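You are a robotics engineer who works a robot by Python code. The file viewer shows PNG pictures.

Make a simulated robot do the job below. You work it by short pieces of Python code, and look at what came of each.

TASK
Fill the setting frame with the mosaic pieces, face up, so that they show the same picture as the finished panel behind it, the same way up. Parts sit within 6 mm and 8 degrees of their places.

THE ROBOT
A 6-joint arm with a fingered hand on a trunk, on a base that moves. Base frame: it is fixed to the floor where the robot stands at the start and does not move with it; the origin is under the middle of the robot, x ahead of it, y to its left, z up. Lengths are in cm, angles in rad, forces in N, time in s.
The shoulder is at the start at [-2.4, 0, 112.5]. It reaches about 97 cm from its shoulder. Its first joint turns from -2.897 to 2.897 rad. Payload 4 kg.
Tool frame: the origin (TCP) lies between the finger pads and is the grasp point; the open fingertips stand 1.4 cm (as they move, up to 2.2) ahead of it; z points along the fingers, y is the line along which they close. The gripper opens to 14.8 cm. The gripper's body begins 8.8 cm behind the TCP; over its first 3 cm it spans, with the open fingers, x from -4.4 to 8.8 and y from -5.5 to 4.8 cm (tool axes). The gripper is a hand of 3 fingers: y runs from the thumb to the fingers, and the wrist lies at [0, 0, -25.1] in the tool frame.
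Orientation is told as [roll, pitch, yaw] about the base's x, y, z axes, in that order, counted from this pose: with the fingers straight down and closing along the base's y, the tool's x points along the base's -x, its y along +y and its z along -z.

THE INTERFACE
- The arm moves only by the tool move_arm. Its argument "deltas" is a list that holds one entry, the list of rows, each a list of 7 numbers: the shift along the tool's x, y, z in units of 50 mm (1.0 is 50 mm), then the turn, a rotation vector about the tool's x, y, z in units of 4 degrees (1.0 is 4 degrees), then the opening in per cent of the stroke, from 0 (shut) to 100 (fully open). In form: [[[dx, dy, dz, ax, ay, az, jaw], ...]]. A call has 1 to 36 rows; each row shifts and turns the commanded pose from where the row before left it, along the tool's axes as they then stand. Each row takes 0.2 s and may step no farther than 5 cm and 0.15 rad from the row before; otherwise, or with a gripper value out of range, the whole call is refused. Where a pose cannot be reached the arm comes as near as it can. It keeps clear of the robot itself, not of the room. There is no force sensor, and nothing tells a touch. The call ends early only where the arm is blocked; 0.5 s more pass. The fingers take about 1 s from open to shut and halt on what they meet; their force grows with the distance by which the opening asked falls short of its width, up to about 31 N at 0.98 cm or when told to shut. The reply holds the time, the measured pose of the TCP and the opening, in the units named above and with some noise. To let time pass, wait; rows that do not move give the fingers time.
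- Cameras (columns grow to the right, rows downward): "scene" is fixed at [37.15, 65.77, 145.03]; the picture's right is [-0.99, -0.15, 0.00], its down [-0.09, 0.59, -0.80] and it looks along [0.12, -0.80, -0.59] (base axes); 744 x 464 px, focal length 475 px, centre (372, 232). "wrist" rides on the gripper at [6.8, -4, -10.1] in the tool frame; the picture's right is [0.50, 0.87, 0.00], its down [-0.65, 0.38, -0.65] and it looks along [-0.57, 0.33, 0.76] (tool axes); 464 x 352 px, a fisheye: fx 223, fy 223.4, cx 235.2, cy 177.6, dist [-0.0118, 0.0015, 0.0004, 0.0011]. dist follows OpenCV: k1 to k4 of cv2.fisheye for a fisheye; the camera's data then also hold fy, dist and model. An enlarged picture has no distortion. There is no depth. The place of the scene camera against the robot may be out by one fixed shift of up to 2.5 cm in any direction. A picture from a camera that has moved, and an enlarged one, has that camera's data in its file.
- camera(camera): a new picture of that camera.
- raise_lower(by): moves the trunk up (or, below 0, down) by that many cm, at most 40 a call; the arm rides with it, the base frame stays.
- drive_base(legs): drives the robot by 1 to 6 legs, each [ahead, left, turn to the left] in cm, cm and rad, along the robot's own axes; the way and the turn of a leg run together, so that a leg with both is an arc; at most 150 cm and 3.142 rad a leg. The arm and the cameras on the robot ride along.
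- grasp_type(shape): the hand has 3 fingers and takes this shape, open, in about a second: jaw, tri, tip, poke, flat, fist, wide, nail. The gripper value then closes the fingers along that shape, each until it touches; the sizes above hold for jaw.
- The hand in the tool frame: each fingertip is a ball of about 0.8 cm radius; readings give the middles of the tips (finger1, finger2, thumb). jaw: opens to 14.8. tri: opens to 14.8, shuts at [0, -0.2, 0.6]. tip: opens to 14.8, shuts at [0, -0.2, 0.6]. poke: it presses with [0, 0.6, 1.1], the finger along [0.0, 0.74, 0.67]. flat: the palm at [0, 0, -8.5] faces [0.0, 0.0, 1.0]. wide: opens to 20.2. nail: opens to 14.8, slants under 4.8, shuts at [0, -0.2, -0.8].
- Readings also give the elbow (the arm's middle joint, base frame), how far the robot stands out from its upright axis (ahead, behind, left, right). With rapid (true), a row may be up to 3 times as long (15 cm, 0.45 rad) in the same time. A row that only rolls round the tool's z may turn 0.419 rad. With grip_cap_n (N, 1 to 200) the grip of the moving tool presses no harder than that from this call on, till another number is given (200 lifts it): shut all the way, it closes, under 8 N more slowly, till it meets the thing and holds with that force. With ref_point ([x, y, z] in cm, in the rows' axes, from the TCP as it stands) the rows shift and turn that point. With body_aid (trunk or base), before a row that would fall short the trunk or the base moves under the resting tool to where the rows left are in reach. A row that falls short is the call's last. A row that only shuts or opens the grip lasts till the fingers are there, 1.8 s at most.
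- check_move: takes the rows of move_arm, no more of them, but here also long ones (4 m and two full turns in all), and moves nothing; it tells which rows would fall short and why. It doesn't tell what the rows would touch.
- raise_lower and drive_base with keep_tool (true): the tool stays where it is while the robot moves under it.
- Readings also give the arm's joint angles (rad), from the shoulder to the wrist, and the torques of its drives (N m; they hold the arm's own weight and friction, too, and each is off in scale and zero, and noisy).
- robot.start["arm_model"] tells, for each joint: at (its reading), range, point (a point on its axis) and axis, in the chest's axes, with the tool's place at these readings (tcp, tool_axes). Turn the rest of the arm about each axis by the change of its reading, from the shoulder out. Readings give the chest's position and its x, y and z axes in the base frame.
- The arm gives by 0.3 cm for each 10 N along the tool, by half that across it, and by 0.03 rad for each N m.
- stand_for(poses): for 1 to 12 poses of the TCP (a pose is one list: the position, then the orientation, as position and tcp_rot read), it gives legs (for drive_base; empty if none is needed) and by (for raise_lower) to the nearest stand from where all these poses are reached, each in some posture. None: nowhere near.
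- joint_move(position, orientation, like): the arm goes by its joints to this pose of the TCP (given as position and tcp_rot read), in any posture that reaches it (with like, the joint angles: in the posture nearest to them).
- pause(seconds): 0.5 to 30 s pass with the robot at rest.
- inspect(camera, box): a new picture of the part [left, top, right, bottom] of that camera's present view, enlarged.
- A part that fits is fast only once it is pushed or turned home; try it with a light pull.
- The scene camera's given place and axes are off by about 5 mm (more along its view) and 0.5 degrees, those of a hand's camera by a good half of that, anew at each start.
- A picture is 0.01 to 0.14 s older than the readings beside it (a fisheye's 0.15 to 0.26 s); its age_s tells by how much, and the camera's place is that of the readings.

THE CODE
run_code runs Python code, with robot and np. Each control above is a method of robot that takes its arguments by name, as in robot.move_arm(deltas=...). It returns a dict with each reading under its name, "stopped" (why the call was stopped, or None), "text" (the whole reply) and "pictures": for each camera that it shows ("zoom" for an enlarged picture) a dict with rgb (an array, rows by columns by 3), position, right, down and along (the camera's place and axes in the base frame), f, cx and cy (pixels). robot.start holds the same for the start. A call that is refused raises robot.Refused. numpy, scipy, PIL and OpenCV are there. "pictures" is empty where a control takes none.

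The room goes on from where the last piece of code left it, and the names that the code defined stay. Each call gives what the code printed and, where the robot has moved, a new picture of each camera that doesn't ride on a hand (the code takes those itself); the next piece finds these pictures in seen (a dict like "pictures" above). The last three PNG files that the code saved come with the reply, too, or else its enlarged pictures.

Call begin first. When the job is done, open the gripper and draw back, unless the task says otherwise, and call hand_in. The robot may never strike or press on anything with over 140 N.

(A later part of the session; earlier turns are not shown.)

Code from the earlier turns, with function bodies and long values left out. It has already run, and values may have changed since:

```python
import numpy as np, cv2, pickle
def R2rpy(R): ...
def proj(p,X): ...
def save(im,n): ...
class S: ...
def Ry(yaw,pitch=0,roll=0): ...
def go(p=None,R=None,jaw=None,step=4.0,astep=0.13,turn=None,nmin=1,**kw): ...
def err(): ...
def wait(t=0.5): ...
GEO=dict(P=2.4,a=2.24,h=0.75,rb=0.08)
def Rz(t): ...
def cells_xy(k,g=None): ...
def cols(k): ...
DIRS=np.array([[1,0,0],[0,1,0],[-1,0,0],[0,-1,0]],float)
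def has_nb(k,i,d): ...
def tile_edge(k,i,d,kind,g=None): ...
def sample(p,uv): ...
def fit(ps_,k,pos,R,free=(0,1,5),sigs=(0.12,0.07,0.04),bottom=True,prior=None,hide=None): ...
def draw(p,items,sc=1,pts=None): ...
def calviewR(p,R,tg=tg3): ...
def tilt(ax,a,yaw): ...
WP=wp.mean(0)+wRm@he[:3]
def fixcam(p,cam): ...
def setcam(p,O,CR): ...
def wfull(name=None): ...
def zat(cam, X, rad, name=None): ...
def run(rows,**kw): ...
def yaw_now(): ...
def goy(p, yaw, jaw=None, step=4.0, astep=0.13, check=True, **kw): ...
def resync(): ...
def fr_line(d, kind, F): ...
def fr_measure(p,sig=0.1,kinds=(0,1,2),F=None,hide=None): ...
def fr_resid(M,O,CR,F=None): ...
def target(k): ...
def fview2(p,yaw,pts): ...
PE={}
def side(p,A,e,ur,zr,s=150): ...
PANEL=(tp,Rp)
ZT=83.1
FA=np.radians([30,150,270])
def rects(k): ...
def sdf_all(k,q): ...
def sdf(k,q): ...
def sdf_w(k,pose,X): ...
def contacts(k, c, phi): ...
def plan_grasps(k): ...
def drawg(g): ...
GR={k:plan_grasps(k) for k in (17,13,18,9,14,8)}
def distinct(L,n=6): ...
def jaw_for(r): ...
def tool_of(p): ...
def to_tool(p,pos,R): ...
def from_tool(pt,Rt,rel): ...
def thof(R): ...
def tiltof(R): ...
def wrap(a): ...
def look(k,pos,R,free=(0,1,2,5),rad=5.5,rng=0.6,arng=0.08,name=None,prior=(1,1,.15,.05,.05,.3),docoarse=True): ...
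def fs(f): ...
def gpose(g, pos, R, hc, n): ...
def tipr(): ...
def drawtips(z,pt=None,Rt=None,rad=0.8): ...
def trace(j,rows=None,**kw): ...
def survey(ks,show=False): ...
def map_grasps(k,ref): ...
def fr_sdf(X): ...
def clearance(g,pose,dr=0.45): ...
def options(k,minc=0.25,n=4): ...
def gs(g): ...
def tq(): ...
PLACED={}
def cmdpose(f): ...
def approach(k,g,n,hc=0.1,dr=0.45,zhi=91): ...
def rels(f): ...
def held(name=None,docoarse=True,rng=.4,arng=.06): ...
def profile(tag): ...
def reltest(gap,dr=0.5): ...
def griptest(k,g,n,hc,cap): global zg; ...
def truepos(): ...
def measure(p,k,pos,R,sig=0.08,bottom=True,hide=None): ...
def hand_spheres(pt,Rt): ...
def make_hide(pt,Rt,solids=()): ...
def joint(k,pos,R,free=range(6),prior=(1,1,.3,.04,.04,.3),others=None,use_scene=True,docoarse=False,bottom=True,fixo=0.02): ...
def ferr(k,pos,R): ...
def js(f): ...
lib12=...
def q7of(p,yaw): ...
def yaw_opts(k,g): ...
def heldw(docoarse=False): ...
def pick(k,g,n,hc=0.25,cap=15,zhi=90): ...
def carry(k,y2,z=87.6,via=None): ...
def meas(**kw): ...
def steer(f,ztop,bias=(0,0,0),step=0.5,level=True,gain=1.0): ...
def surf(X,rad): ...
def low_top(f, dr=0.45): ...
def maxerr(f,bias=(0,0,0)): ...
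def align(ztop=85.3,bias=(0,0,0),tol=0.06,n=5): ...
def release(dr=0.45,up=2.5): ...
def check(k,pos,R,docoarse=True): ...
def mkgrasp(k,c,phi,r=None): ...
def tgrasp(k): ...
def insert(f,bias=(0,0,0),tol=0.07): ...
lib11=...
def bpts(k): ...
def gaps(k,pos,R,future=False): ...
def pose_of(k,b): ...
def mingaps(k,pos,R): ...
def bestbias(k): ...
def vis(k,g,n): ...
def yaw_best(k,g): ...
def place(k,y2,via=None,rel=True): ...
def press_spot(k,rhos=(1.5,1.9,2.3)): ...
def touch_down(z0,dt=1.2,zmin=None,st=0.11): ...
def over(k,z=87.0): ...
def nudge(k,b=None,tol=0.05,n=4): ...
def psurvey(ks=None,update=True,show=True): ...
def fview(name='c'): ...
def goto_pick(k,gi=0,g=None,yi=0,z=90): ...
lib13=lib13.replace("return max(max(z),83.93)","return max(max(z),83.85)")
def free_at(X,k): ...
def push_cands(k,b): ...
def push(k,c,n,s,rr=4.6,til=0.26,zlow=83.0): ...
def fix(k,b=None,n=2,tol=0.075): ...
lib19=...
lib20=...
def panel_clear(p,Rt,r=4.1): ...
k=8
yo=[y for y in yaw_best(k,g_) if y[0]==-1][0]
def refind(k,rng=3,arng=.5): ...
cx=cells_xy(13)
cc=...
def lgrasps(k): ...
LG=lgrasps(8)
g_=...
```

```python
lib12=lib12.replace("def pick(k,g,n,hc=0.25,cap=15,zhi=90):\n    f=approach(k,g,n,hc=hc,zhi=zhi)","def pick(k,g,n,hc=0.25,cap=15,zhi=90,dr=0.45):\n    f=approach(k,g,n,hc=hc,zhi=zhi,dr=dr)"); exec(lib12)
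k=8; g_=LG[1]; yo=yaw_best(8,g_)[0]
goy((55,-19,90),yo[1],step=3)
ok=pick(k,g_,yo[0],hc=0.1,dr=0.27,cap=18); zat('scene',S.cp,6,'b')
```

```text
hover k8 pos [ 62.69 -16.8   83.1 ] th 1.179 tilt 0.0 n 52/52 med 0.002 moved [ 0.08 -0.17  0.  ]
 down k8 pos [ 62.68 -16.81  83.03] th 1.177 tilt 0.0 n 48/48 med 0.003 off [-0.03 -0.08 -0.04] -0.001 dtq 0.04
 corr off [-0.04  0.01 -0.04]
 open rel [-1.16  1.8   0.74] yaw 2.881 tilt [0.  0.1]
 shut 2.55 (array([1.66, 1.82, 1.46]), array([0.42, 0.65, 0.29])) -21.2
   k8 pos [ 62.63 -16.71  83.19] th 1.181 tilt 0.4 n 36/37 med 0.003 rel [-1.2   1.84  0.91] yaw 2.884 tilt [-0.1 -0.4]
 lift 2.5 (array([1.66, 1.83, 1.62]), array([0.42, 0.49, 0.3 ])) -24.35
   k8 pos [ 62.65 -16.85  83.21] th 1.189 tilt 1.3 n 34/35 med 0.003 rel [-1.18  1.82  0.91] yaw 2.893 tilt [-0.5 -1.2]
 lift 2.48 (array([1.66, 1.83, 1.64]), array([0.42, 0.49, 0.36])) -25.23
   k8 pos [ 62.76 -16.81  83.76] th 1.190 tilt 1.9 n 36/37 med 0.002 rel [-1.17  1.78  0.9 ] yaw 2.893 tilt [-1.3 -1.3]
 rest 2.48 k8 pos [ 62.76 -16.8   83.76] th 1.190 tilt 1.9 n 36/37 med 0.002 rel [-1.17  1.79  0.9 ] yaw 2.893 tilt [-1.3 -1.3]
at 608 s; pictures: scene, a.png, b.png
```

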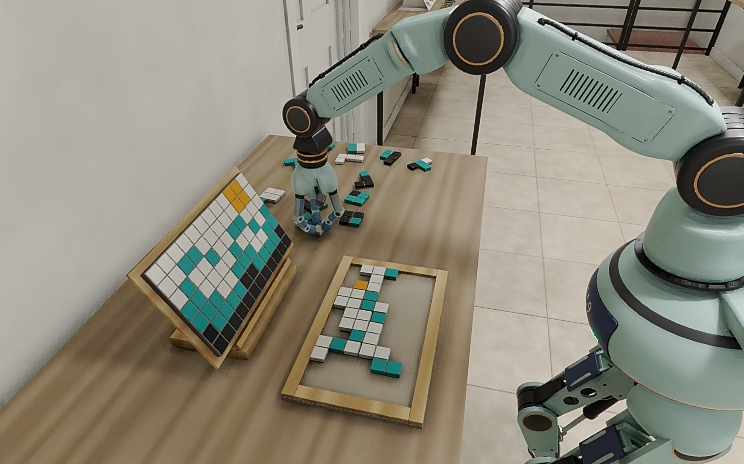

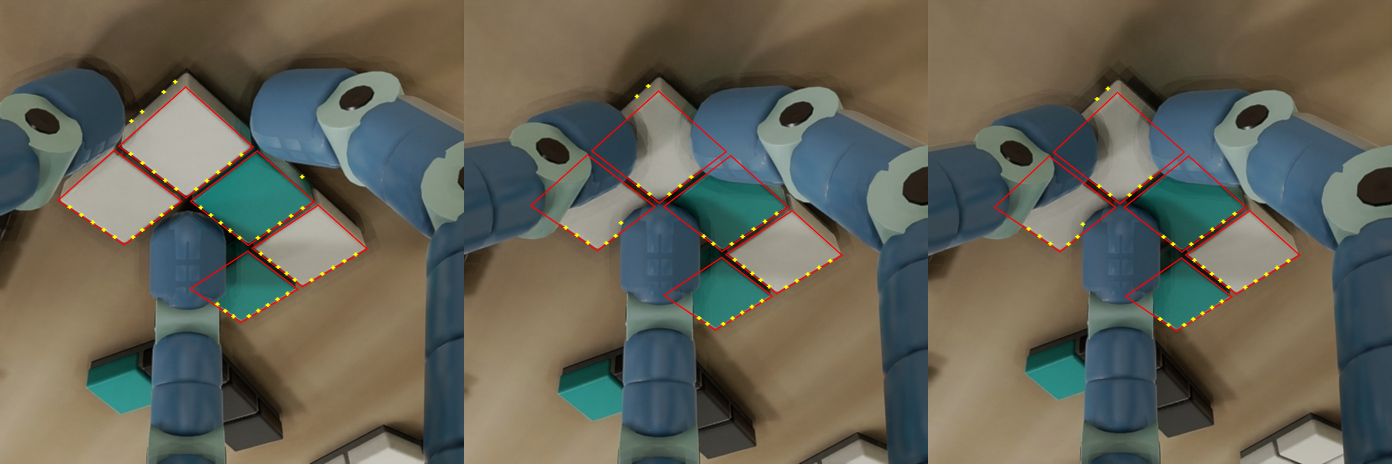

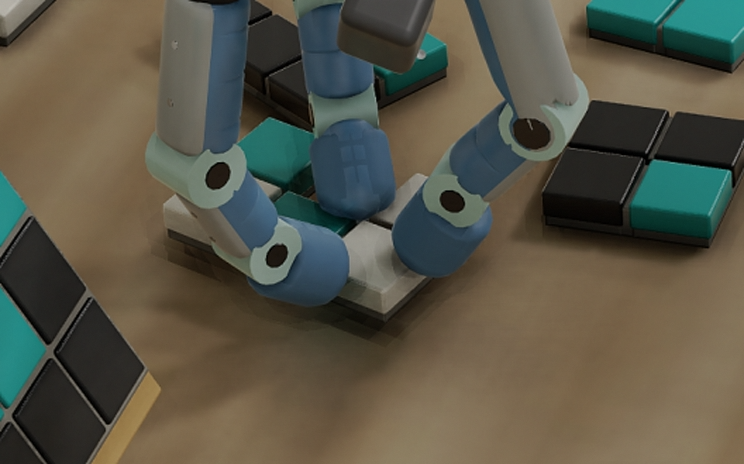

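```python
f=place(k,yo[2],via=(49,-13,yo[1]),rel=False)
if f['pos'][2]<84.8 and tiltof(f['R'])<2:
    f=release(dr=0.3); print(mingaps(k,f['pos'],f['R']))
```

```text
bias [-0.048 -0.056  0.   ] {13: 0.09, 17: 0.12}
 carried k8 pos [43.09  2.16 86.54] th -0.053 tilt 1.6 n 27/28 med 0.002 rel [-1.16  1.79  0.94] yaw 2.910 tilt [-1.1 -1.1] 2.49
 high k8 d [0.11 0.2  2.55] a 0.032 tilt [0.7 1.8] st {'fr': (120, 120), 'pl': (260, 260), 'w': (28, 30), 's': (17, 17)} sd [0.009 0.016 0.016] cam [ 0.09  0.16 -0.13]
 hover k8 d [-0.02 -0.05  1.43] a 0.002 tilt [-0.4 -0.3] st {'fr': (148, 148), 'pl': (289, 289), 'w': (27, 28), 's': (11, 12)} sd [0.012 0.017 0.019] cam [ 0.14  0.19 -0.06]
 low top 84.46 tq -18.62
 in k8 d [-0.14 -0.11  1.06] a 0.002 tilt [-0.1  0.1] st {'fr': (142, 142), 'pl': (289, 289), 'w': (28, 29), 's': (11, 12)} sd [0.01  0.016 0.018] cam [ 0.14  0.22 -0.03] dtq -0.0 drel [ 0.   -0.   -0.01]
 in k8 d [ 0.05 -0.07  0.51] a 0.002 tilt [-0.2  0.1] st {'fr': (149, 149), 'pl': (277, 280), 'w': (25, 26), 's': (11, 11)} sd [0.011 0.018 0.02 ] cam [ 0.23  0.19 -0.01] dtq -0.5 drel [-0.01  0.01  0.01]
 in k8 d [-0.09 -0.09  0.47] a -0.002 tilt [ 0.4 -0.1] st {'fr': (141, 141), 'pl': (281, 283), 'w': (25, 26), 's': (11, 11)} sd [0.012 0.018 0.02 ] cam [ 0.15  0.05 -0.03] dtq 0.1
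 gaps {13: 0.12, 17: 0.08}
 set k8 d [-0.06 -0.02 -0.03] a -0.022 tilt [-0.3 -0.1] st {'fr': (122, 122), 'pl': (298, 298), 'w': (40, 41), 's': (21, 21)} sd [0.006 0.018 0.018] cam [0.17 0.17 0.01]
 flat k8 d [-0.05  0.01  0.  ] a -0.022 tilt [0. 0.] st {'fr': (122, 122), 'pl': (294, 294), 'w': (40, 41), 's': (21, 21)} sd [0.006 0.009 0.002] cam [0.15 0.21 0.01]
  moved 13 [0.07 0.02 0.  ]
{13: 0.07, 17: 0.15}
at 624 s; pictures: scene, a.png, b.png
```

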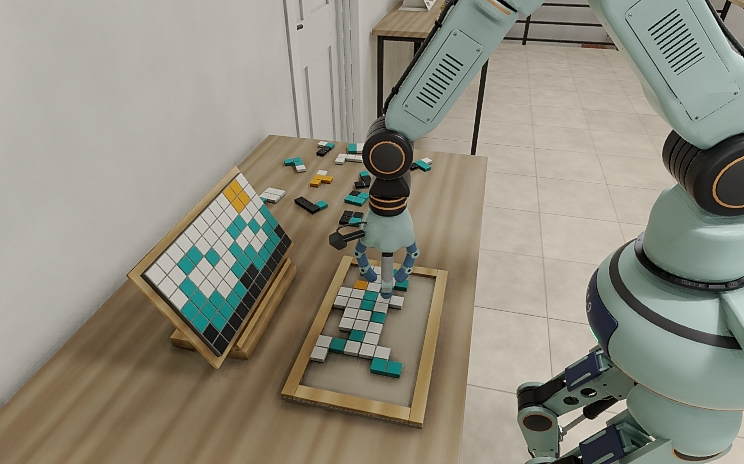

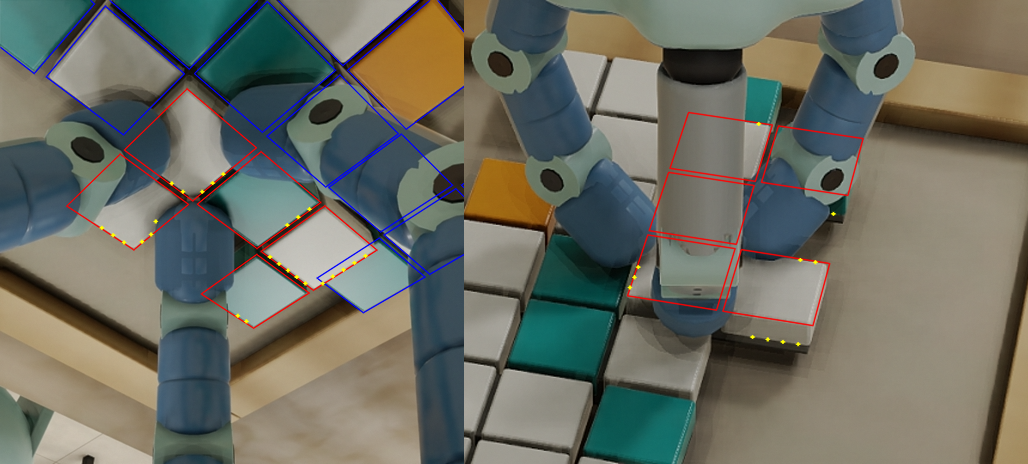

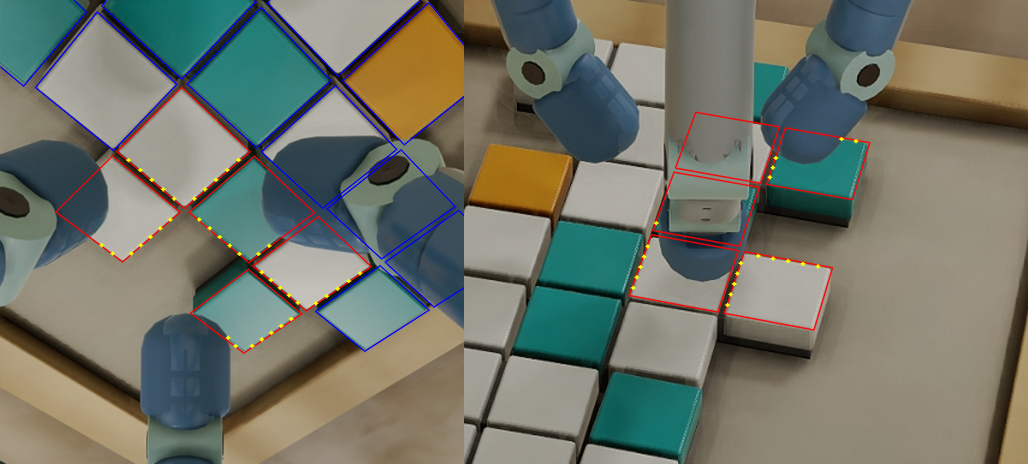

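```python
k=16; g_,yo=goto_pick(k,g=tgrasp(k)); psurvey()
if pick(k,g_,yo[0],hc=0.15): f=place(k,yo[2])
```

```text
piece 16 man dev[0 0 0] r2.48 cost0.0 clear 3.2 [(0.0, -1.32, 0.97, 133.0, -96.0, 25.0), (-1.0, -3.41, -1.13, 13.0, 144.0, 20.5)]
18:(0.01 -0.04 -0.006) 17:(0.04 -0.00 0.006) 13:(-0.03 -0.08 0.001) 19:(0.09 -0.11 -0.003) 15:(-0.07 -0.06 -0.022) 14:(-0.03 -0.02 0.008) 20:(-0.02 -0.08 0.007) 8:(-0.05 0.02 -0.020)
 hover k16 pos [ 41.09 -49.27  83.05] th -2.367 tilt 0.0 n 47/48 med 0.005 moved [-0.04 -0.16 -0.04]
 down k16 pos [ 41.16 -49.05  83.1 ] th -2.367 tilt 0.0 n 53/53 med 0.007 off [-0.02  0.13 -0.09] 0.001 dtq 0.34
 corr off [-0.01  0.03  0.01]
 open rel [-0.07  0.06  0.74] yaw -1.046 tilt [ 0.4 -0.2]
 shut 2.69 (array([1.94, 2.4 , 1.84]), array([0.59, 0.46, 0.59])) -24.63
   k16 pos [ 41.26 -49.36  83.12] th -2.360 tilt 0.7 n 36/36 med 0.002 rel [-0.18  0.15  0.77] yaw -1.040 tilt [0.7 0.5]
 lift 2.63 (array([1.96, 2.08, 1.82]), array([0.53, 0.41, 0.49])) -23.19
   k16 pos [ 41.24 -49.23  83.18] th -2.372 tilt 8.8 n 33/34 med 0.003 rel [-0.15  0.16  0.84] yaw -1.051 tilt [7.7 4.8]
 lift 2.49 (array([1.66, 2.07, 1.62]), array([0.49, 0.48, 0.41])) -25.0
   k16 pos [ 41.05 -49.34  83.69] th -2.353 tilt 8.7 n 25/27 med 0.006 rel [-0.32  0.06  1.14] yaw -1.032 tilt [8.2 3.2]
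 rest 2.45 k16 pos [ 41.05 -49.34  83.68] th -2.352 tilt 8.5 n 25/28 med 0.006 rel [-0.33  0.06  1.14] yaw -1.031 tilt [7.9 3.4]
 bias [-0.03   0.036 -0.009] {'rail': 0.1, 8: 0.1}
 carried k16 pos [39.05  1.74 86.23] th -0.070 tilt 1.2 n 27/28 med 0.003 rel [-0.19 -0.    1.25] yaw -1.038 tilt [ 0.4 -1.5] 2.43
 high k16 d [-0.01 -0.2   2.36] a 0.006 tilt [0.6 0.1] st {'fr': (199, 199), 'pl': (197, 198), 'w': (28, 28), 's': (16, 18)} sd [0.008 0.008 0.008] cam [ 0.09 -0.09 -0.11]
 hover k16 d [0.07 0.06 1.38] a -0.011 tilt [0.2 0.2] st {'fr': (247, 247), 'pl': (187, 187), 'w': (29, 29), 's': (19, 20)} sd [0.008 0.008 0.008] cam [ 0.05 -0.1  -0.08]
 hover k16 d [-0.02  0.04  1.37] a -0.010 tilt [0.1 0.2] st {'fr': (248, 248), 'pl': (186, 186), 'w': (29, 29), 's': (18, 20)} sd [0.008 0.008 0.008] cam [-0.18 -0.05 -0.  ]
 low top 84.3 tq -16.73
 in k16 d [-0.01  0.06  0.96] a -0.005 tilt [-0.2 -0.3] st {'fr': (237, 237), 'pl': (184, 184), 'w': (29, 29), 's': (15, 17)} sd [0.008 0.008 0.009] cam [ 0.08 -0.04 -0.06] dtq -0.3 drel [ 0.   -0.01 -0.  ]
 in k16 d [-0.02  0.11  0.55] a -0.008 tilt [-0.4 -0.5] st {'fr': (230, 230), 'pl': (189, 189), 'w': (28, 28), 's': (17, 18)} sd [0.008 0.008 0.01 ] cam [ 0.1  -0.06 -0.09] dtq -0.2 drel [ 0.   -0.   -0.02]
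 in k16 d [-0.   -0.01  0.43] a -0.009 tilt [0.  0.1] st {'fr': (243, 243), 'pl': (182, 182), 'w': (28, 28), 's': (16, 18)} sd [0.008 0.008 0.01 ] cam [ 0.08 -0.01 -0.03] dtq -0.2 drel [-0.01  0.    0.02]
 gaps {'rail': 0.13, 8: 0.07}
 set k16 d [-0.04 -0.03 -0.01] a -0.005 tilt [-0.4  0.1] st {'fr': (186, 186), 'pl': (198, 198), 'w': (33, 33), 's': (20, 24)} sd [0.006 0.009 0.008] cam [ 0.05 -0.03 -0.04]
 flat k16 d [-0.03 -0.03  0.  ] a -0.006 tilt [0. 0.] st {'fr': (185, 185), 'pl': (199, 199), 'w': (34, 34), 's': (20, 24)} sd [0.007 0.007 0.003] cam [ 0.07 -0.03 -0.02]
 gaps {'rail': 0.09, 8: 0.08}
at 659 s; pictures: scene, a.png, b.png
```

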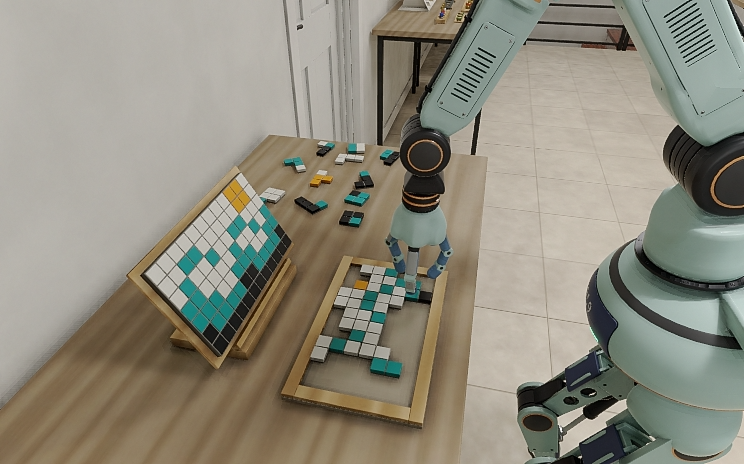

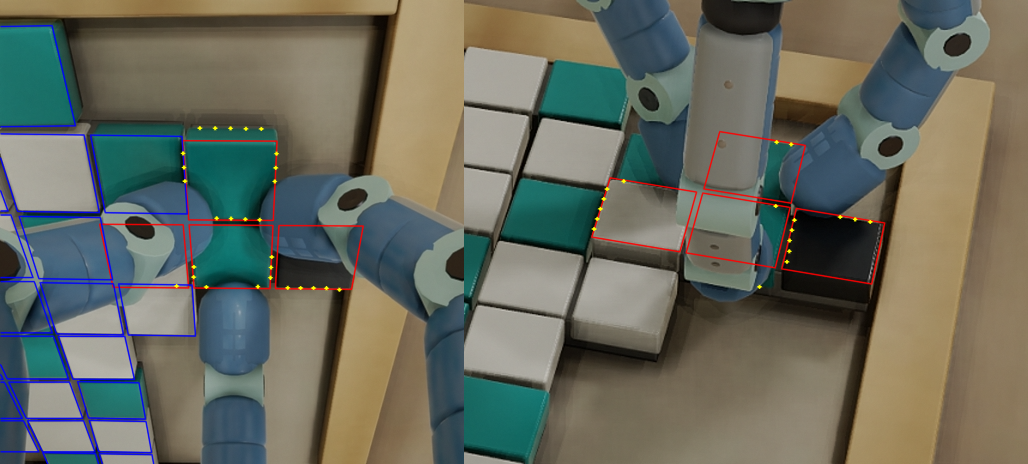

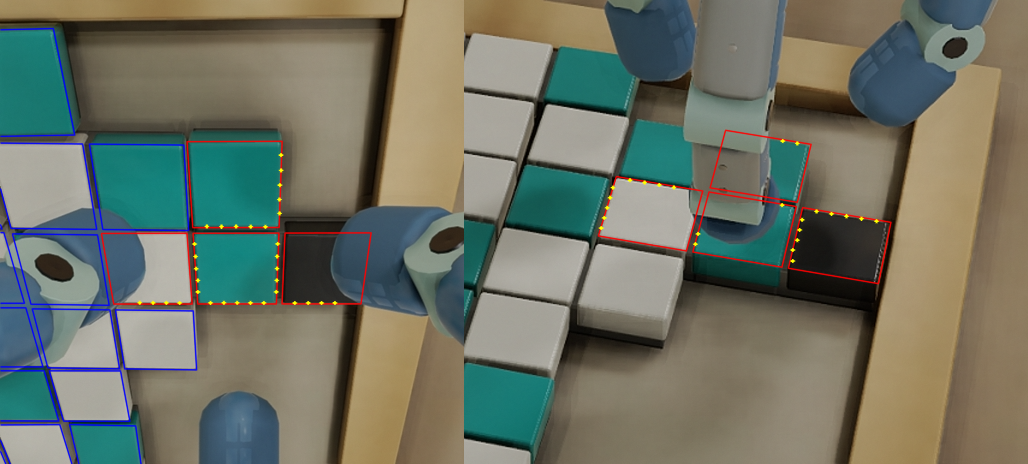

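```python
k=10
for g_ in options(k,n=6): print(gs(g_),round(clearance(g_,PE[k]),1),np.round(g_['c'],1))
g_,yo=goto_pick(k,gi=1); psurvey()
if pick(k,g_,yo[0],hc=0.12): f=place(k,yo[2])
```

```text
CFF dev[  0  15 -15] r3.58 cost3.0 0.9 [0.3 0.3]
FFC dev[ 15 -15   0] r3.58 cost3.0 1.1 [ 0.3 -0.3]
FCF dev[-15   0  15] r3.58 cost3.0 0.3 [-0.3  0.3]
FFF dev[ 30   0 -30] r3.54 cost3.2 0.9 [0.3 0. ]
FFF dev[-30  30   0] r3.54 cost3.2 1.1 [0.  0.3]
FFF dev[  0 -30  30] r3.54 cost3.2 0.5 [ 0.  -0.3]
piece 10 FFC dev[ 15 -15   0] r3.58 cost3.0 clear 1.1 [(-2.0, -0.54, -3.48, 178.0, 9.0, 25.5), (-3.0, -2.64, 0.71, 58.0, -111.0, 25.5), (-4.0, -4.73, -1.39, -62.0, 129.0, 20.0)]
18:(0.00 -0.04 -0.005) 17:(0.04 -0.00 0.007) 13:(-0.03 -0.08 0.001) 19:(0.09 -0.11 -0.004) 15:(-0.07 -0.06 -0.022) 14:(-0.03 -0.02 0.008) 20:(-0.02 -0.08 0.007) 8:(-0.05 -0.00 -0.016) 16:(-0.03 -0.03 -0.010)
 hover k10 pos [ 55.15 -30.11  83.01] th 2.862 tilt 0.0 n 60/60 med 0.005 moved [ 0.   -0.12 -0.08]
 down k10 pos [ 55.1  -30.04  83.23] th 2.864 tilt 0.0 n 59/60 med 0.004 off [0.08 0.04 0.03] -0.001 dtq 0.2
 corr off [-0.02  0.03 -0.07]
 open rel [-0.33 -0.2   0.79] yaw -2.881 tilt [0. 0.]
 shut 4.75 (array([2.91, 2.79, 2.86]), array([0.51, 0.4 , 0.44])) -19.82
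   k10 pos [ 55.29 -30.18  83.13] th 2.918 tilt 8.2 n 33/47 med 0.008 rel [-0.49 -0.37  1.07] yaw -2.824 tilt [8.1 2.3]
 lift 4.75 (array([2.91, 2.79, 2.86]), array([0.51, 0.4 , 0.44])) -22.73
   k10 pos [ 55.25 -30.17  83.12] th 2.920 tilt 8.2 n 36/47 med 0.010 rel [-0.49 -0.39  1.09] yaw -2.822 tilt [8.2 1.7]
 lift 4.73 (array([2.95, 2.79, 2.86]), array([0.51, 0.4 , 0.44])) -24.75
   k10 pos [ 55.18 -30.25  83.58] th 2.926 tilt 8.2 n 36/45 med 0.010 rel [-0.48 -0.41  1.11] yaw -2.818 tilt [8.2 1.3]
 rest 4.73 k10 pos [ 55.15 -30.25  83.6 ] th 2.930 tilt 8.5 n 33/46 med 0.009 rel [-0.45 -0.42  1.08] yaw -2.814 tilt [8.3 2.4]
 bias [-0.078  0.021  0.009] {13: 0.19, 8: 0.15, 15: 0.08}
 carried k10 pos [41.08  8.23 86.33] th 0.024 tilt 12.5 n 28/45 med 0.033 rel [-0.22 -0.46  1.01] yaw -2.783 tilt [8.1 9. ] 4.73
 high k10 d [0.37 0.02 2.51] a 0.100 tilt [-11.1  -5. ] st {'fr': (95, 95), 'pl': (426, 430), 'w': (26, 45), 's': (12, 28)} sd [0.012 0.012 0.02 ] cam [0.17 0.05 0.01]
 hover k10 d [-0.23  0.02  1.37] a 0.000 tilt [2.  0.2] st {'fr': (135, 135), 'pl': (396, 400), 'w': (30, 44), 's': (15, 31)} sd [0.01  0.012 0.015] cam [ 0.28 -0.01 -0.17]
 hover k10 d [-0.01  0.08  1.28] a -0.045 tilt [8.8 4. ] st {'fr': (141, 141), 'pl': (402, 402), 'w': (38, 47), 's': (31, 33)} sd [0.006 0.01  0.01 ] cam [ 0.11  0.1  -0.04]
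 hover k10 d [ 0.03 -0.02  1.39] a 0.003 tilt [1.1 0.7] st {'fr': (149, 149), 'pl': (431, 431), 'w': (38, 47), 's': (25, 26)} sd [0.007 0.013 0.013] cam [0.11 0.01 0.05]
 hover k10 d [-0.04  0.09  1.39] a 0.011 tilt [-0.3 -0.2] st {'fr': (146, 146), 'pl': (437, 437), 'w': (38, 47), 's': (26, 26)} sd [0.007 0.012 0.013] cam [0.05 0.14 0.04]
 hover k10 d [-0.1   0.02  1.4 ] a 0.012 tilt [0.3 0.1] st {'fr': (124, 124), 'pl': (424, 426), 'w': (38, 47), 's': (25, 26)} sd [0.007 0.011 0.012] cam [ 0.03  0.13 -0.18]
 low top 84.32 tq -18.13
 in k10 d [-0.09  0.02  0.91] a 0.002 tilt [-0.5 -0. ] st {'fr': (142, 142), 'pl': (426, 426), 'w': (38, 47), 's': (26, 26)} sd [0.006 0.012 0.012] cam [ 0.05 -0.01 -0.  ] dtq 0.2 drel [ 0.   -0.    0.01]
 in k10 d [-0.02  0.03  0.53] a 0.014 tilt [-0.6 -0.1] st {'fr': (141, 141), 'pl': (425, 429), 'w': (28, 37), 's': (26, 26)} sd [0.006 0.011 0.012] cam [0.11 0.14 0.07] dtq 0.2 drel [-0.02  0.01 -0.  ]
 in k10 d [-0.05  0.04  0.35] a 0.015 tilt [-0.2 -0. ] st {'fr': (141, 141), 'pl': (429, 429), 'w': (28, 37), 's': (26, 26)} sd [0.006 0.011 0.012] cam [-0.01  0.05 -0.03] dtq 0.0 drel [ 0.01 -0.01 -0.01]
 gaps {13: 0.15, 8: 0.16, 15: 0.06}
 set k10 d [-0.15  0.07 -0.06] a 0.053 tilt [-0.9  0.5] st {'fr': (104, 104), 'pl': (433, 434), 'w': (40, 50), 's': (25, 27)} sd [0.007 0.016 0.017] cam [ 0.13 -0.01 -0.01]
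 flat k10 d [-0.14  0.12  0.  ] a 0.048 tilt [0. 0.] st {'fr': (103, 103), 'pl': (429, 430), 'w': (35, 50), 's': (25, 27)} sd [0.01  0.007 0.003] cam [0.06 0.05 0.01]
  moved 18 [-0.04 -0.    0.  ]
  moved 17 [-0.06 -0.01  0.  ]
  moved 14 [-0.05 -0.02  0.  ]
  moved 20 [-0.04 -0.03  0.  ]
  moved 8 [-0.04 -0.01  0.  ]
 gaps {13: 0.14, 8: 0.28, 15: 0.2}
at 699 s; pictures: scene, a.png, b.png
```

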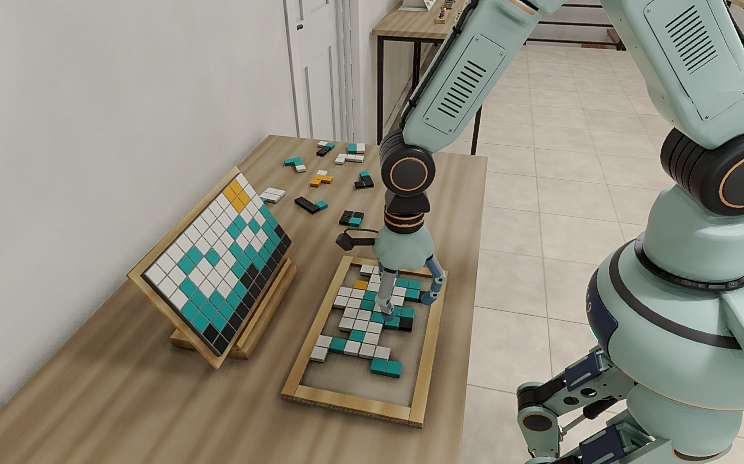

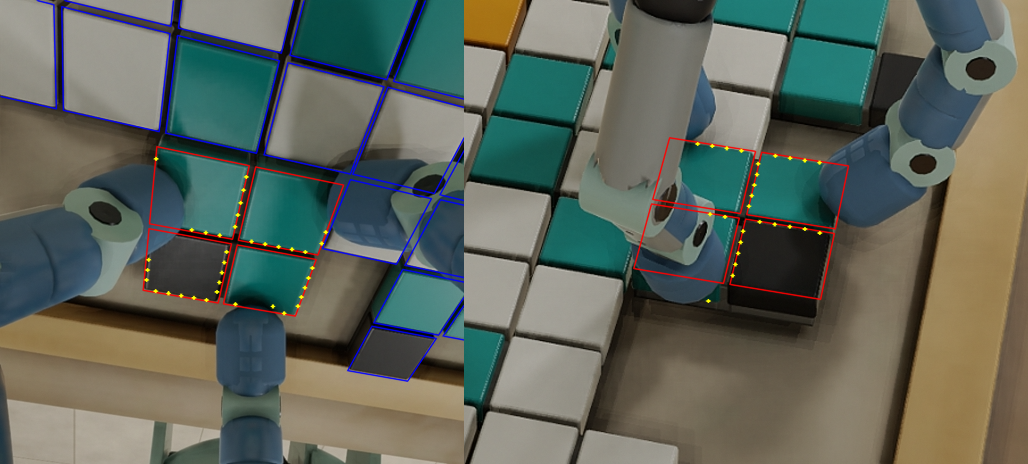

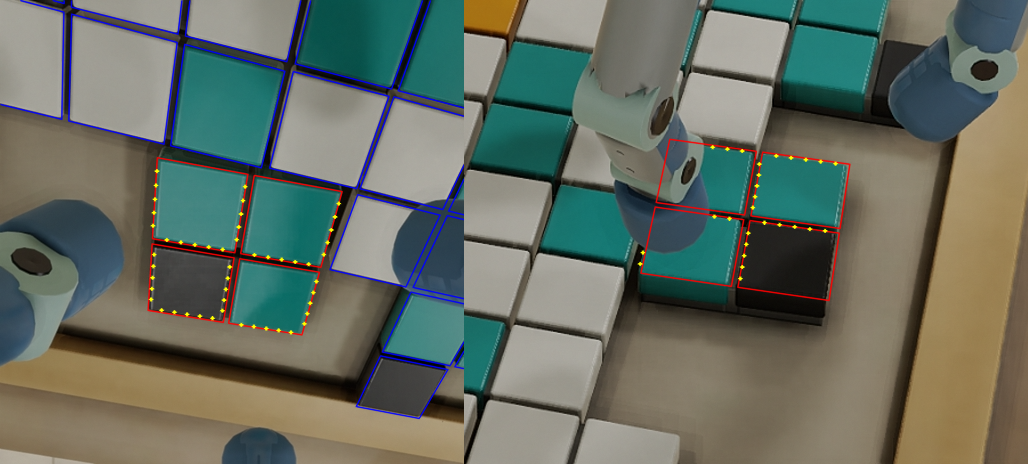

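```python
z=zat('wrist',PLACED[10][0],3.5); 
import copy
_cols=cols
def nok(k): return [c if c!='K' else 'X' for c in _cols(k)]
lib11b=lib11.replace("        for d in range(4):\n            nb=has_nb(k,i,d)","        if cl[i]=='K' and S.skipK: continue\n        for d in range(4):\n            nb=has_nb(k,i,d)")
S.skipK=True; exec(lib11b)
f=fit(z,10,*PLACED[10],bottom=False,free=(0,1,2,5),prior=(1,1,.1,.1,.1,.3)); print(fs(f))
def profs(z,k,pos,R):
    O=z['position']
    for i,c in enumerate(cols(k)):
        if c!='K': continue
        for d in range(4):
            A0,e,n=tile_edge(k,i,d,0); A=pos+R@A0; v=A-O; v/=np.linalg.norm(v); ew=R@e; nw=R@n
            m=np.cross(v,ew); m/=np.linalg.norm(m)
            if m@(nw+R[:,2])<0: m=-m
            ss=np.arange(-.24,.25,.03); pr=sample(z,proj(z,A+m*GEO['rb']+ss[:,None,None]*m+np.linspace(-.5,.5,9)[None,:,None]*ew)).mean((1,2))
            print(i,d,'nb' if has_nb(k,i,d) else '  ',round(nw@v,2),np.round(pr).astype(int))
profs(z,10,f['pos'],f['R']); save(cv2.resize(z['rgb'],None,fx=2,fy=2),'a')
z=zat('scene',PLACED[10][0],4); f=fit(z,10,*PLACED[10],bottom=False); print(fs(f),ferr(10,f['pos'],f['R'])); profs(z,10,f['pos'],f['R'])
S.skipK=False
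```

```text
k10 pos [40.65  8.37 83.85] th -0.031 tilt 0.0 n 35/35 med 0.004
1 0 nb -0.5 [ 76  77  76  85  41  19  10   6   4   4  11  17  62  99 123 121 121]
1 1    0.1 [66 67 66 66 75 95 50 62 83 72 74 75 76 78 87 94 97]
1 2    0.59 [ 66  66  65  65  65  66  65  39  95 115 118 118 119 121 124 125 128]
1 3 nb 0.02 [ 66  66  66  64  73  83  61  51  43  51  45  37  29  44  61  83 107]
k10 pos [40.71  8.37 83.9 ] th -0.036 tilt 0.0 n 17/17 med 0.002 (array([-1.01145888e-01,  1.26110527e-01,  1.42108547e-14]), np.float64(0.044523524311513185))
1 0 nb 0.08 [ 32  32  33  33  34  32  23  22  40  36  44  52  52  60  66  94 108]
1 1    -0.67 [23 22 23 22 22 20 20 19 16 13 12 10 10 10 10 10 10]
1 2    -0.05 [22 22 22 22 22 25 24 36 90 90 77 81 86 87 89 90 92]
1 3 nb 0.69 [34 34 34 34 34 34 34 36 36 16 12 15 28 42 62 77 89]
at 699 s; pictures: a.png
```

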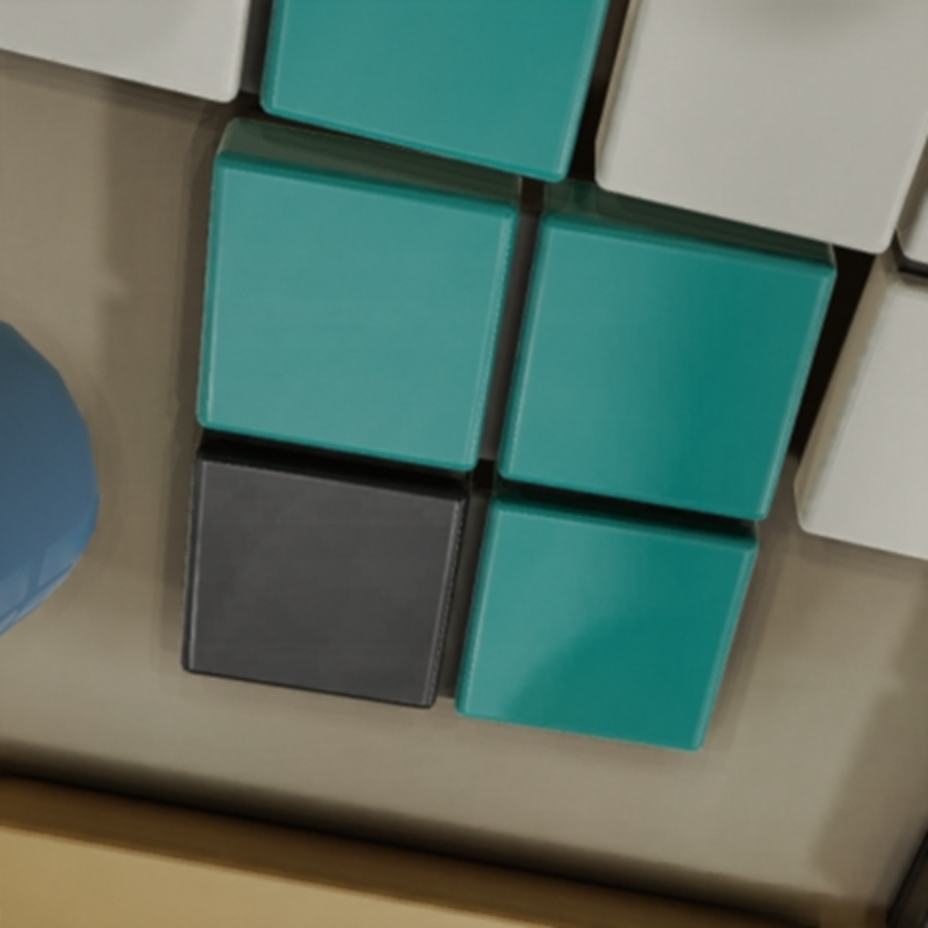

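```python
lib11=lib11.replace("gs=gr@np.array([.33,.34,.33]); gs=np.abs(gs); thr=2.5","gs=gr@np.array([.33,.34,.33]); thr=4.5\n                        if nb:\n                            if fa<0.35: continue\n                            gs=-gs; thr=3")
lib11=lib11.replace("                    if cl[i]=='K':\n                        # the innermost","                    if False:\n                        # the innermost"); exec(lib11)
lib13=lib13.replace("S.rel=f['rel']; S.f=f; return f\ndef steer","\n    for i in range(2):\n        if all(v[0]>.85*v[1] for a,v in f['st'].items() if a in 'ws'): break\n        g=joint(S.k,f['pos'],Rz(f['th']) if i==0 else f['R'],**kw); sc=lambda f:sum(v[0] for a,v in f['st'].items() if a in 'ws')\n        if sc(g)>=sc(f): f=g\n    S.rel=f['rel']; S.f=f; return f\ndef steer").replace("**kw); \n","**kw)\n"); exec(lib13)
f=check(10,*PLACED[10],docoarse=False)
fix(10,n=3)
```

```text
set k10 d [-0.12  0.09 -0.02] a 0.049 tilt [-0.3 -0.3] st {'fr': (104, 104), 'pl': (426, 426), 'w': (45, 45), 's': (22, 22)} sd [0.012 0.015 0.016] cam [ 0.13  0.02 -0.01]
 flat k10 d [-0.1   0.11  0.  ] a 0.049 tilt [0. 0.] st {'fr': (103, 103), 'pl': (427, 428), 'w': (45, 45), 's': (22, 22)} sd [0.008 0.007 0.003] cam [ 0.14  0.05 -0.  ]
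 bias [-0.043  0.017  0.004] {13: 0.17, 8: 0.16, 15: 0.14}
 error 0.15 [(np.float64(0.08), array([-2.3,  2. ]), array([-1.,  0.]), np.float64(0.15))]
STOPPED clock: 702.6
position: [42.07, 10.29, 87.06]
tcp_rot: [-0.13, 0.214, 2.571]
width: 7.59
shape: jaw
fingertips: [[3.99, 2.28, 0.62], [-3.91, 2.3, 0.67], [0.05, -4.63, 0.59]]
joint angles: [-0.269, 0.443, 0.0, 2.194, -0.651, 0.173, 3.019]
joint torques: [-1.62, -17.01, -0.92, -1.93, -0.34, -0.37, 0.18]
elbow: [20.38, 5.23, 142.1]
out of reach, approached as far as the arm can: row 2 (row 2: joint 6 at its end (1 is at the shoulder); short by 0.6 cm and 0.017 rad)
joints allow a turn about the tool's z of: [0.0, -6.109]
trunk travel left (down, up): [-27.5, 4.2]
robot x, y, heading: [0.04, -0.06, 0.001]
stands out: [49.7, 27.8, 35.7, 26.0]
chest position: [-5.35, 0.02, 112.86]
chest axes: [[0.9912, 0.0, -0.1323], [0.0, 1.0, 0.0], [0.1323, 0.0, 0.9912]]
Traceback (most recent call last):
  File "code62", line 6, in <module>
    fix(10,n=3)
    ~~~^^^^^^^^
RuntimeError: stopped
at 703 s; pictures: scene, b.png
```

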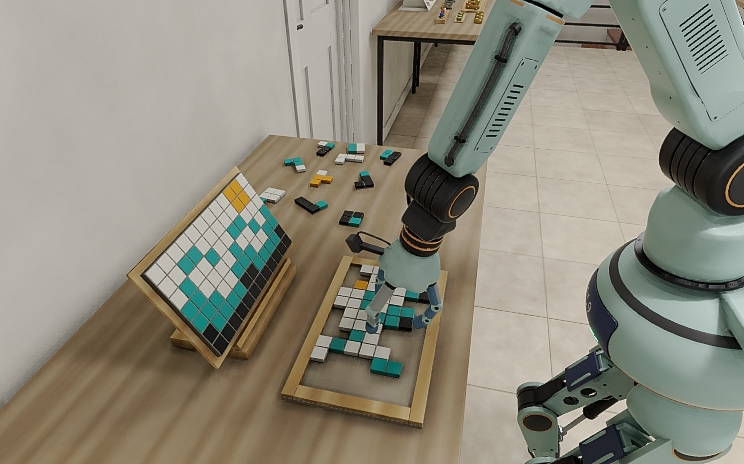

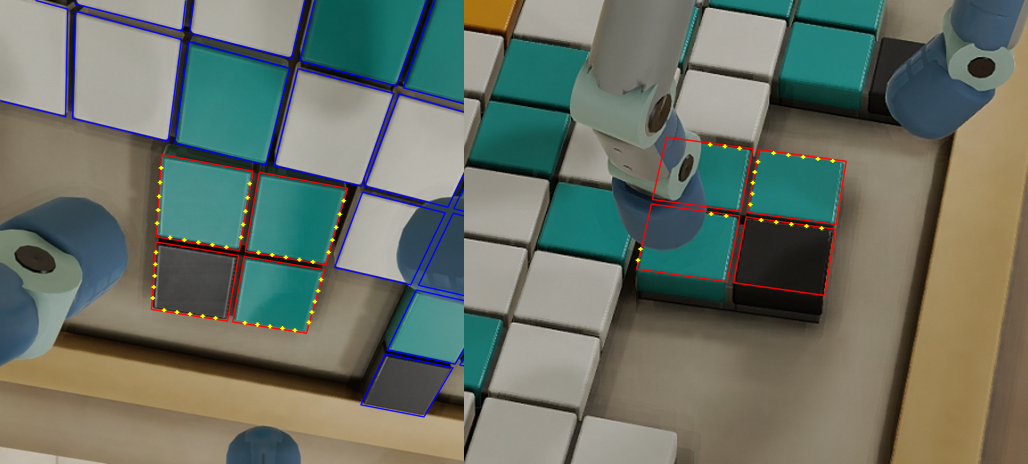

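```python
resync(); go(S.cp+[0,0,1.5],Ry(R2rpy(S.cR)[2]),step=.5,astep=.05); print(S.q,yaw_now(),err())
old=lib19[lib19.index("    _,fi,yw=min(opts)"):lib19.index("    if S.cp[2]<87.5")]
new='''    if nw@(cw-S.r['chest position'])/np.linalg.norm((cw-S.r['chest position'])[:2])<-0.5: rr,til=6.2,0.17
    if S.cp[2]<87.5: go(np.r_[S.cp[:2],87.8],step=1)
    for _,fi,yw in sorted(opts):
        Rt=Rot.from_rotvec(np.cross([0,0,1],nw)*til).as_matrix()@Ry(yw)
        tip=np.array([rr*np.cos(FA[fi]),rr*np.sin(FA[fi]),0.6]); mid=np.r_[(cw+nw*(0.77+0.2))[:2],zlow+1.0]
        p=mid-Rt@tip-WOFF; ym=(y0+yw)/2; ph=np.r_[p[:2],88.5]
        rows=mkrows(S.cp,S.cR,ph,Ry(ym),S.jaw,10,.4)+mkrows(ph,Ry(ym),ph,Ry(yw),S.jaw,10,.4)+mkrows(ph,Ry(yw),ph,Rt,S.jaw,10,.1)+mkrows(ph,Rt,p-nw*.6,Rt,S.jaw,2,.1)
        if 'every row is in reach' in robot.check_move(deltas=[rows])['text']: break
    else: raise RuntimeError('no push pose')
'''
lib19=lib19.replace(old,new); exec(lib19)
fix(10,n=3)
```

```text
[-0.232  0.476  0.     1.995 -0.059  0.539  2.424] -3.7115578509563725 (array([-0.14,  0.1 ,  0.02]), array([ 0.0017, -0.0047, -0.0036]))
 bias [-0.043  0.017  0.004] {13: 0.17, 8: 0.16, 15: 0.14}
 error 0.15 [(np.float64(0.08), array([-2.3,  2. ]), array([-1.,  0.]), np.float64(0.15))]
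  push done 0.00 of 0.15 gap 0.24 z 83.21 dtq -0.5 [-0.1   0.11] (45, 45) (35, 35)
  push done 0.00 of 0.15 gap 0.02 z 83.22 dtq -0.1 [-0.1   0.11] (45, 45) (35, 35)
  push done 0.10 of 0.15 gap -0.04 z 83.22 dtq -0.2 [-0.04  0.11] (43, 44) (35, 35)
  push done 0.16 of 0.15 gap -0.06 z 83.23 dtq 0.0 [-0.    0.11] (44, 44) (33, 33)
 set k10 d [-0.    0.08 -0.03] a 0.021 tilt [-0.3  0. ] st {'fr': (117, 117), 'pl': (439, 440), 'w': (44, 45), 's': (35, 35)} sd [0.006 0.013 0.013] cam [0.18 0.09 0.02]
 flat k10 d [0.   0.11 0.  ] a 0.019 tilt [0. 0.] st {'fr': (117, 117), 'pl': (443, 444), 'w': (45, 45), 's': (32, 32)} sd [0.006 0.006 0.002] cam [0.15 0.12 0.03]
 gaps {13: 0.09, 8: 0.25, 15: 0.1}
 error 0.11 [(np.float64(0.01), array([1.4, 2.3]), array([0., 1.]), np.float64(0.12))]
  push done -0.00 of 0.12 gap 0.18 z 83.19 dtq -0.5 [0.01 0.11] (36, 36) (20, 20)
  push done 0.05 of 0.12 gap -0.04 z 83.19 dtq 0.1 [0.01 0.06] (35, 35) (20, 20)
  push done 0.06 of 0.12 gap -0.03 z 83.10 dtq -0.2 [0.   0.06] (35, 35) (20, 20)
  push done 0.20 of 0.12 gap 0.02 z 83.10 dtq -0.9 [-0.01 -0.05] (37, 37) (20, 20)
 set k10 d [-0.01 -0.1  -0.03] a -0.010 tilt [-0.  -0.2] st {'fr': (139, 139), 'pl': (407, 408), 'w': (34, 34), 's': (20, 20)} sd [0.01  0.018 0.019] cam [0.1  0.16 0.04]
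 flat k10 d [ 0.   -0.05  0.  ] a -0.010 tilt [0. 0.] st {'fr': (141, 141), 'pl': (406, 406), 'w': (34, 34), 's': (20, 20)} sd [0.008 0.008 0.003] cam [0.08 0.2  0.04]
 gaps {13: 0.14, 8: 0.09, 15: 0.1}
 error 0.09 [(np.float64(0.08), array([-1. , -2.3]), array([ 0., -1.]), np.float64(0.05))]
at 726 s; pictures: scene, a.png, b.png
```

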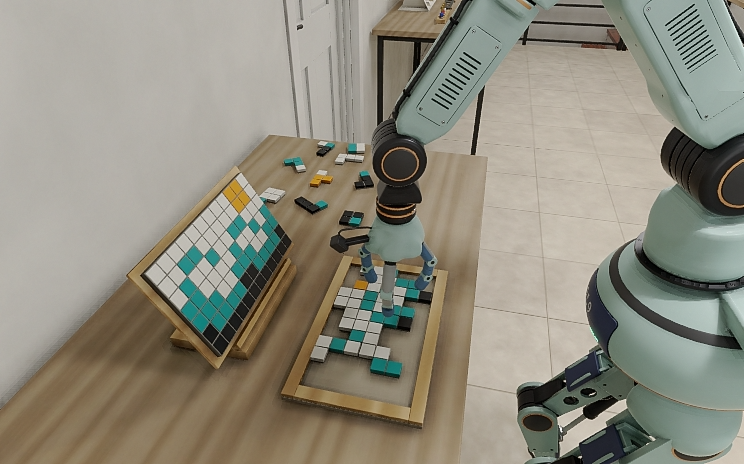

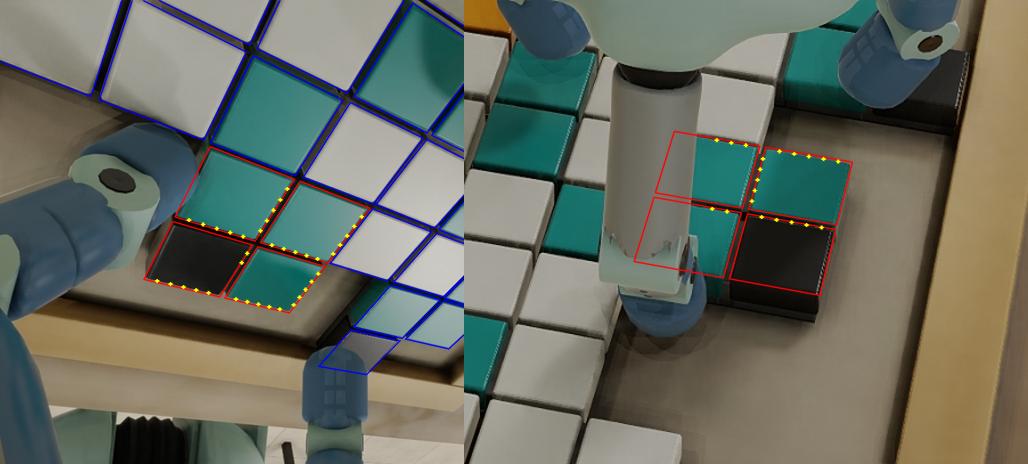

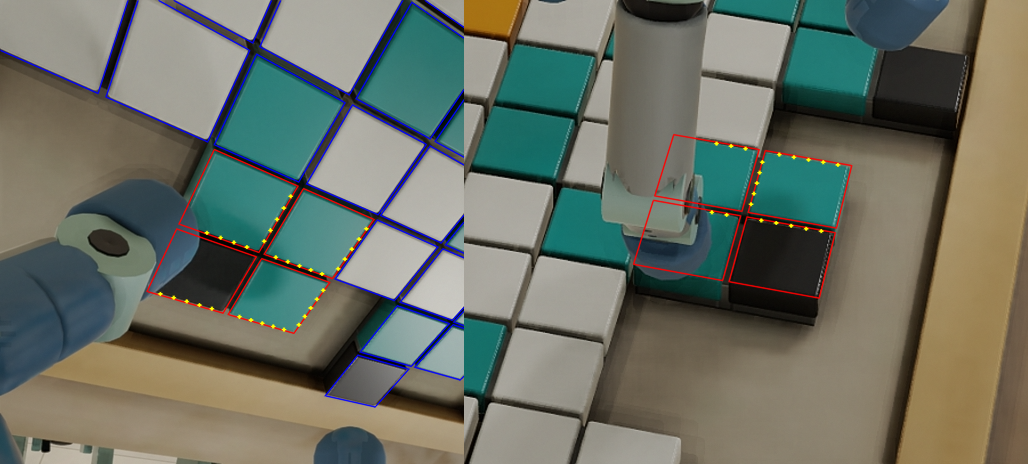

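```python
k=9
for g_ in options(k,n=4): print(gs(g_),round(clearance(g_,PE[k]),1),np.round(g_['c'],1),[tuple(float(a) for a in y) for y in yaw_best(k,g_)])
g_,yo=goto_pick(k,gi=0); psurvey(); fview()
ok=pick(k,g_,yo[0],hc=0.12)
```

```text
CFF dev[  0  15 -15] r3.58 cost3.0 2.7 [0.3 0.3] [(-3.0, -2.97, 0.18, 39.0, -141.0, 18.5)]
FFC dev[ 15 -15   0] r3.58 cost3.0 4.3 [ 0.3 -0.3] [(-2.0, -0.35, -3.48, -171.0, 9.0, 22.5), (-3.0, -2.44, 0.71, 69.0, -111.0, 22.5), (-4.0, -4.54, -1.39, -51.0, 129.0, 17.0)]
FCF dev[-15   0  15] r3.58 cost3.0 4.5 [-0.3 -0.3] [(-3.0, -1.92, 1.23, 99.0, -81.0, 24.0), (-4.0, -4.01, -0.87, -21.0, 159.0, 21.0), (-2.0, 0.18, -2.96, -141.0, 39.0, 18.5)]
FCF dev[-15   0  15] r3.58 cost3.0 2.4 [-0.3  0.3] [(-3.0, -3.49, -0.34, 9.0, -171.0, 22.5), (-1.0, 0.7, -2.44, -111.0, 69.0, 22.5)]
piece 9 CFF dev[  0  15 -15] r3.58 cost3.0 clear 2.7 [(-3.0, -2.97, 0.18, 39.0, -141.0, 18.5)]
18:(0.00 -0.04 -0.005) 17:(0.04 -0.00 0.006) 13:(-0.03 -0.08 0.000) 19:(0.09 -0.11 -0.004) 15:(-0.03 -0.05 -0.007) 14:(-0.03 -0.02 0.008) 20:(-0.02 -0.08 0.007) 8:(-0.05 -0.00 -0.016) 16:(-0.03 -0.03 -0.010) 10:(-0.01 -0.05 -0.007)
 hover k9 pos [ 54.81 -21.42  83.12] th 3.051 tilt 0.0 n 32/32 med 0.007 moved [ 0.02 -0.12  0.03]
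 down k9 pos [ 54.81 -21.27  83.04] th 3.058 tilt 0.0 n 34/37 med 0.007 off [ 0.01 -0.07  0.08] 0.008 dtq 0.13
 corr off [-0.03  0.02 -0.  ]
 open rel [ 0.34 -0.23  0.73] yaw -0.264 tilt [-0.2  0. ]
 shut 4.66 (array([2.71, 3.1 , 2.83]), array([0.4 , 0.51, 0.51])) -18.55
   k9 pos [ 54.77 -21.23  83.28] th 3.024 tilt 0.7 n 28/31 med 0.007 rel [ 0.32 -0.36  0.95] yaw -0.295 tilt [-0.1  0.7]
 lift 4.56 (array([2.71, 3.1 , 2.83]), array([0.4 , 0.51, 0.51])) -22.9
   k9 pos [ 54.83 -21.12  83.17] th 3.026 tilt 0.7 n 30/33 med 0.006 rel [ 0.32 -0.38  0.96] yaw -0.295 tilt [0.2 0.5]
 lift 4.55 (array([2.71, 3.1 , 2.83]), array([0.4 , 0.51, 0.51])) -23.81
   k9 pos [ 54.75 -21.39  83.83] th 3.021 tilt 0.7 n 31/34 med 0.007 rel [ 0.3  -0.39  1.  ] yaw -0.299 tilt [0.3 0.4]
 rest 4.55 k9 pos [ 54.75 -21.4   83.81] th 3.020 tilt 0.8 n 28/31 med 0.006 rel [ 0.29 -0.38  1.01] yaw -0.300 tilt [0.3 0.5]
at 743 s; pictures: scene, c.png, a.png
```

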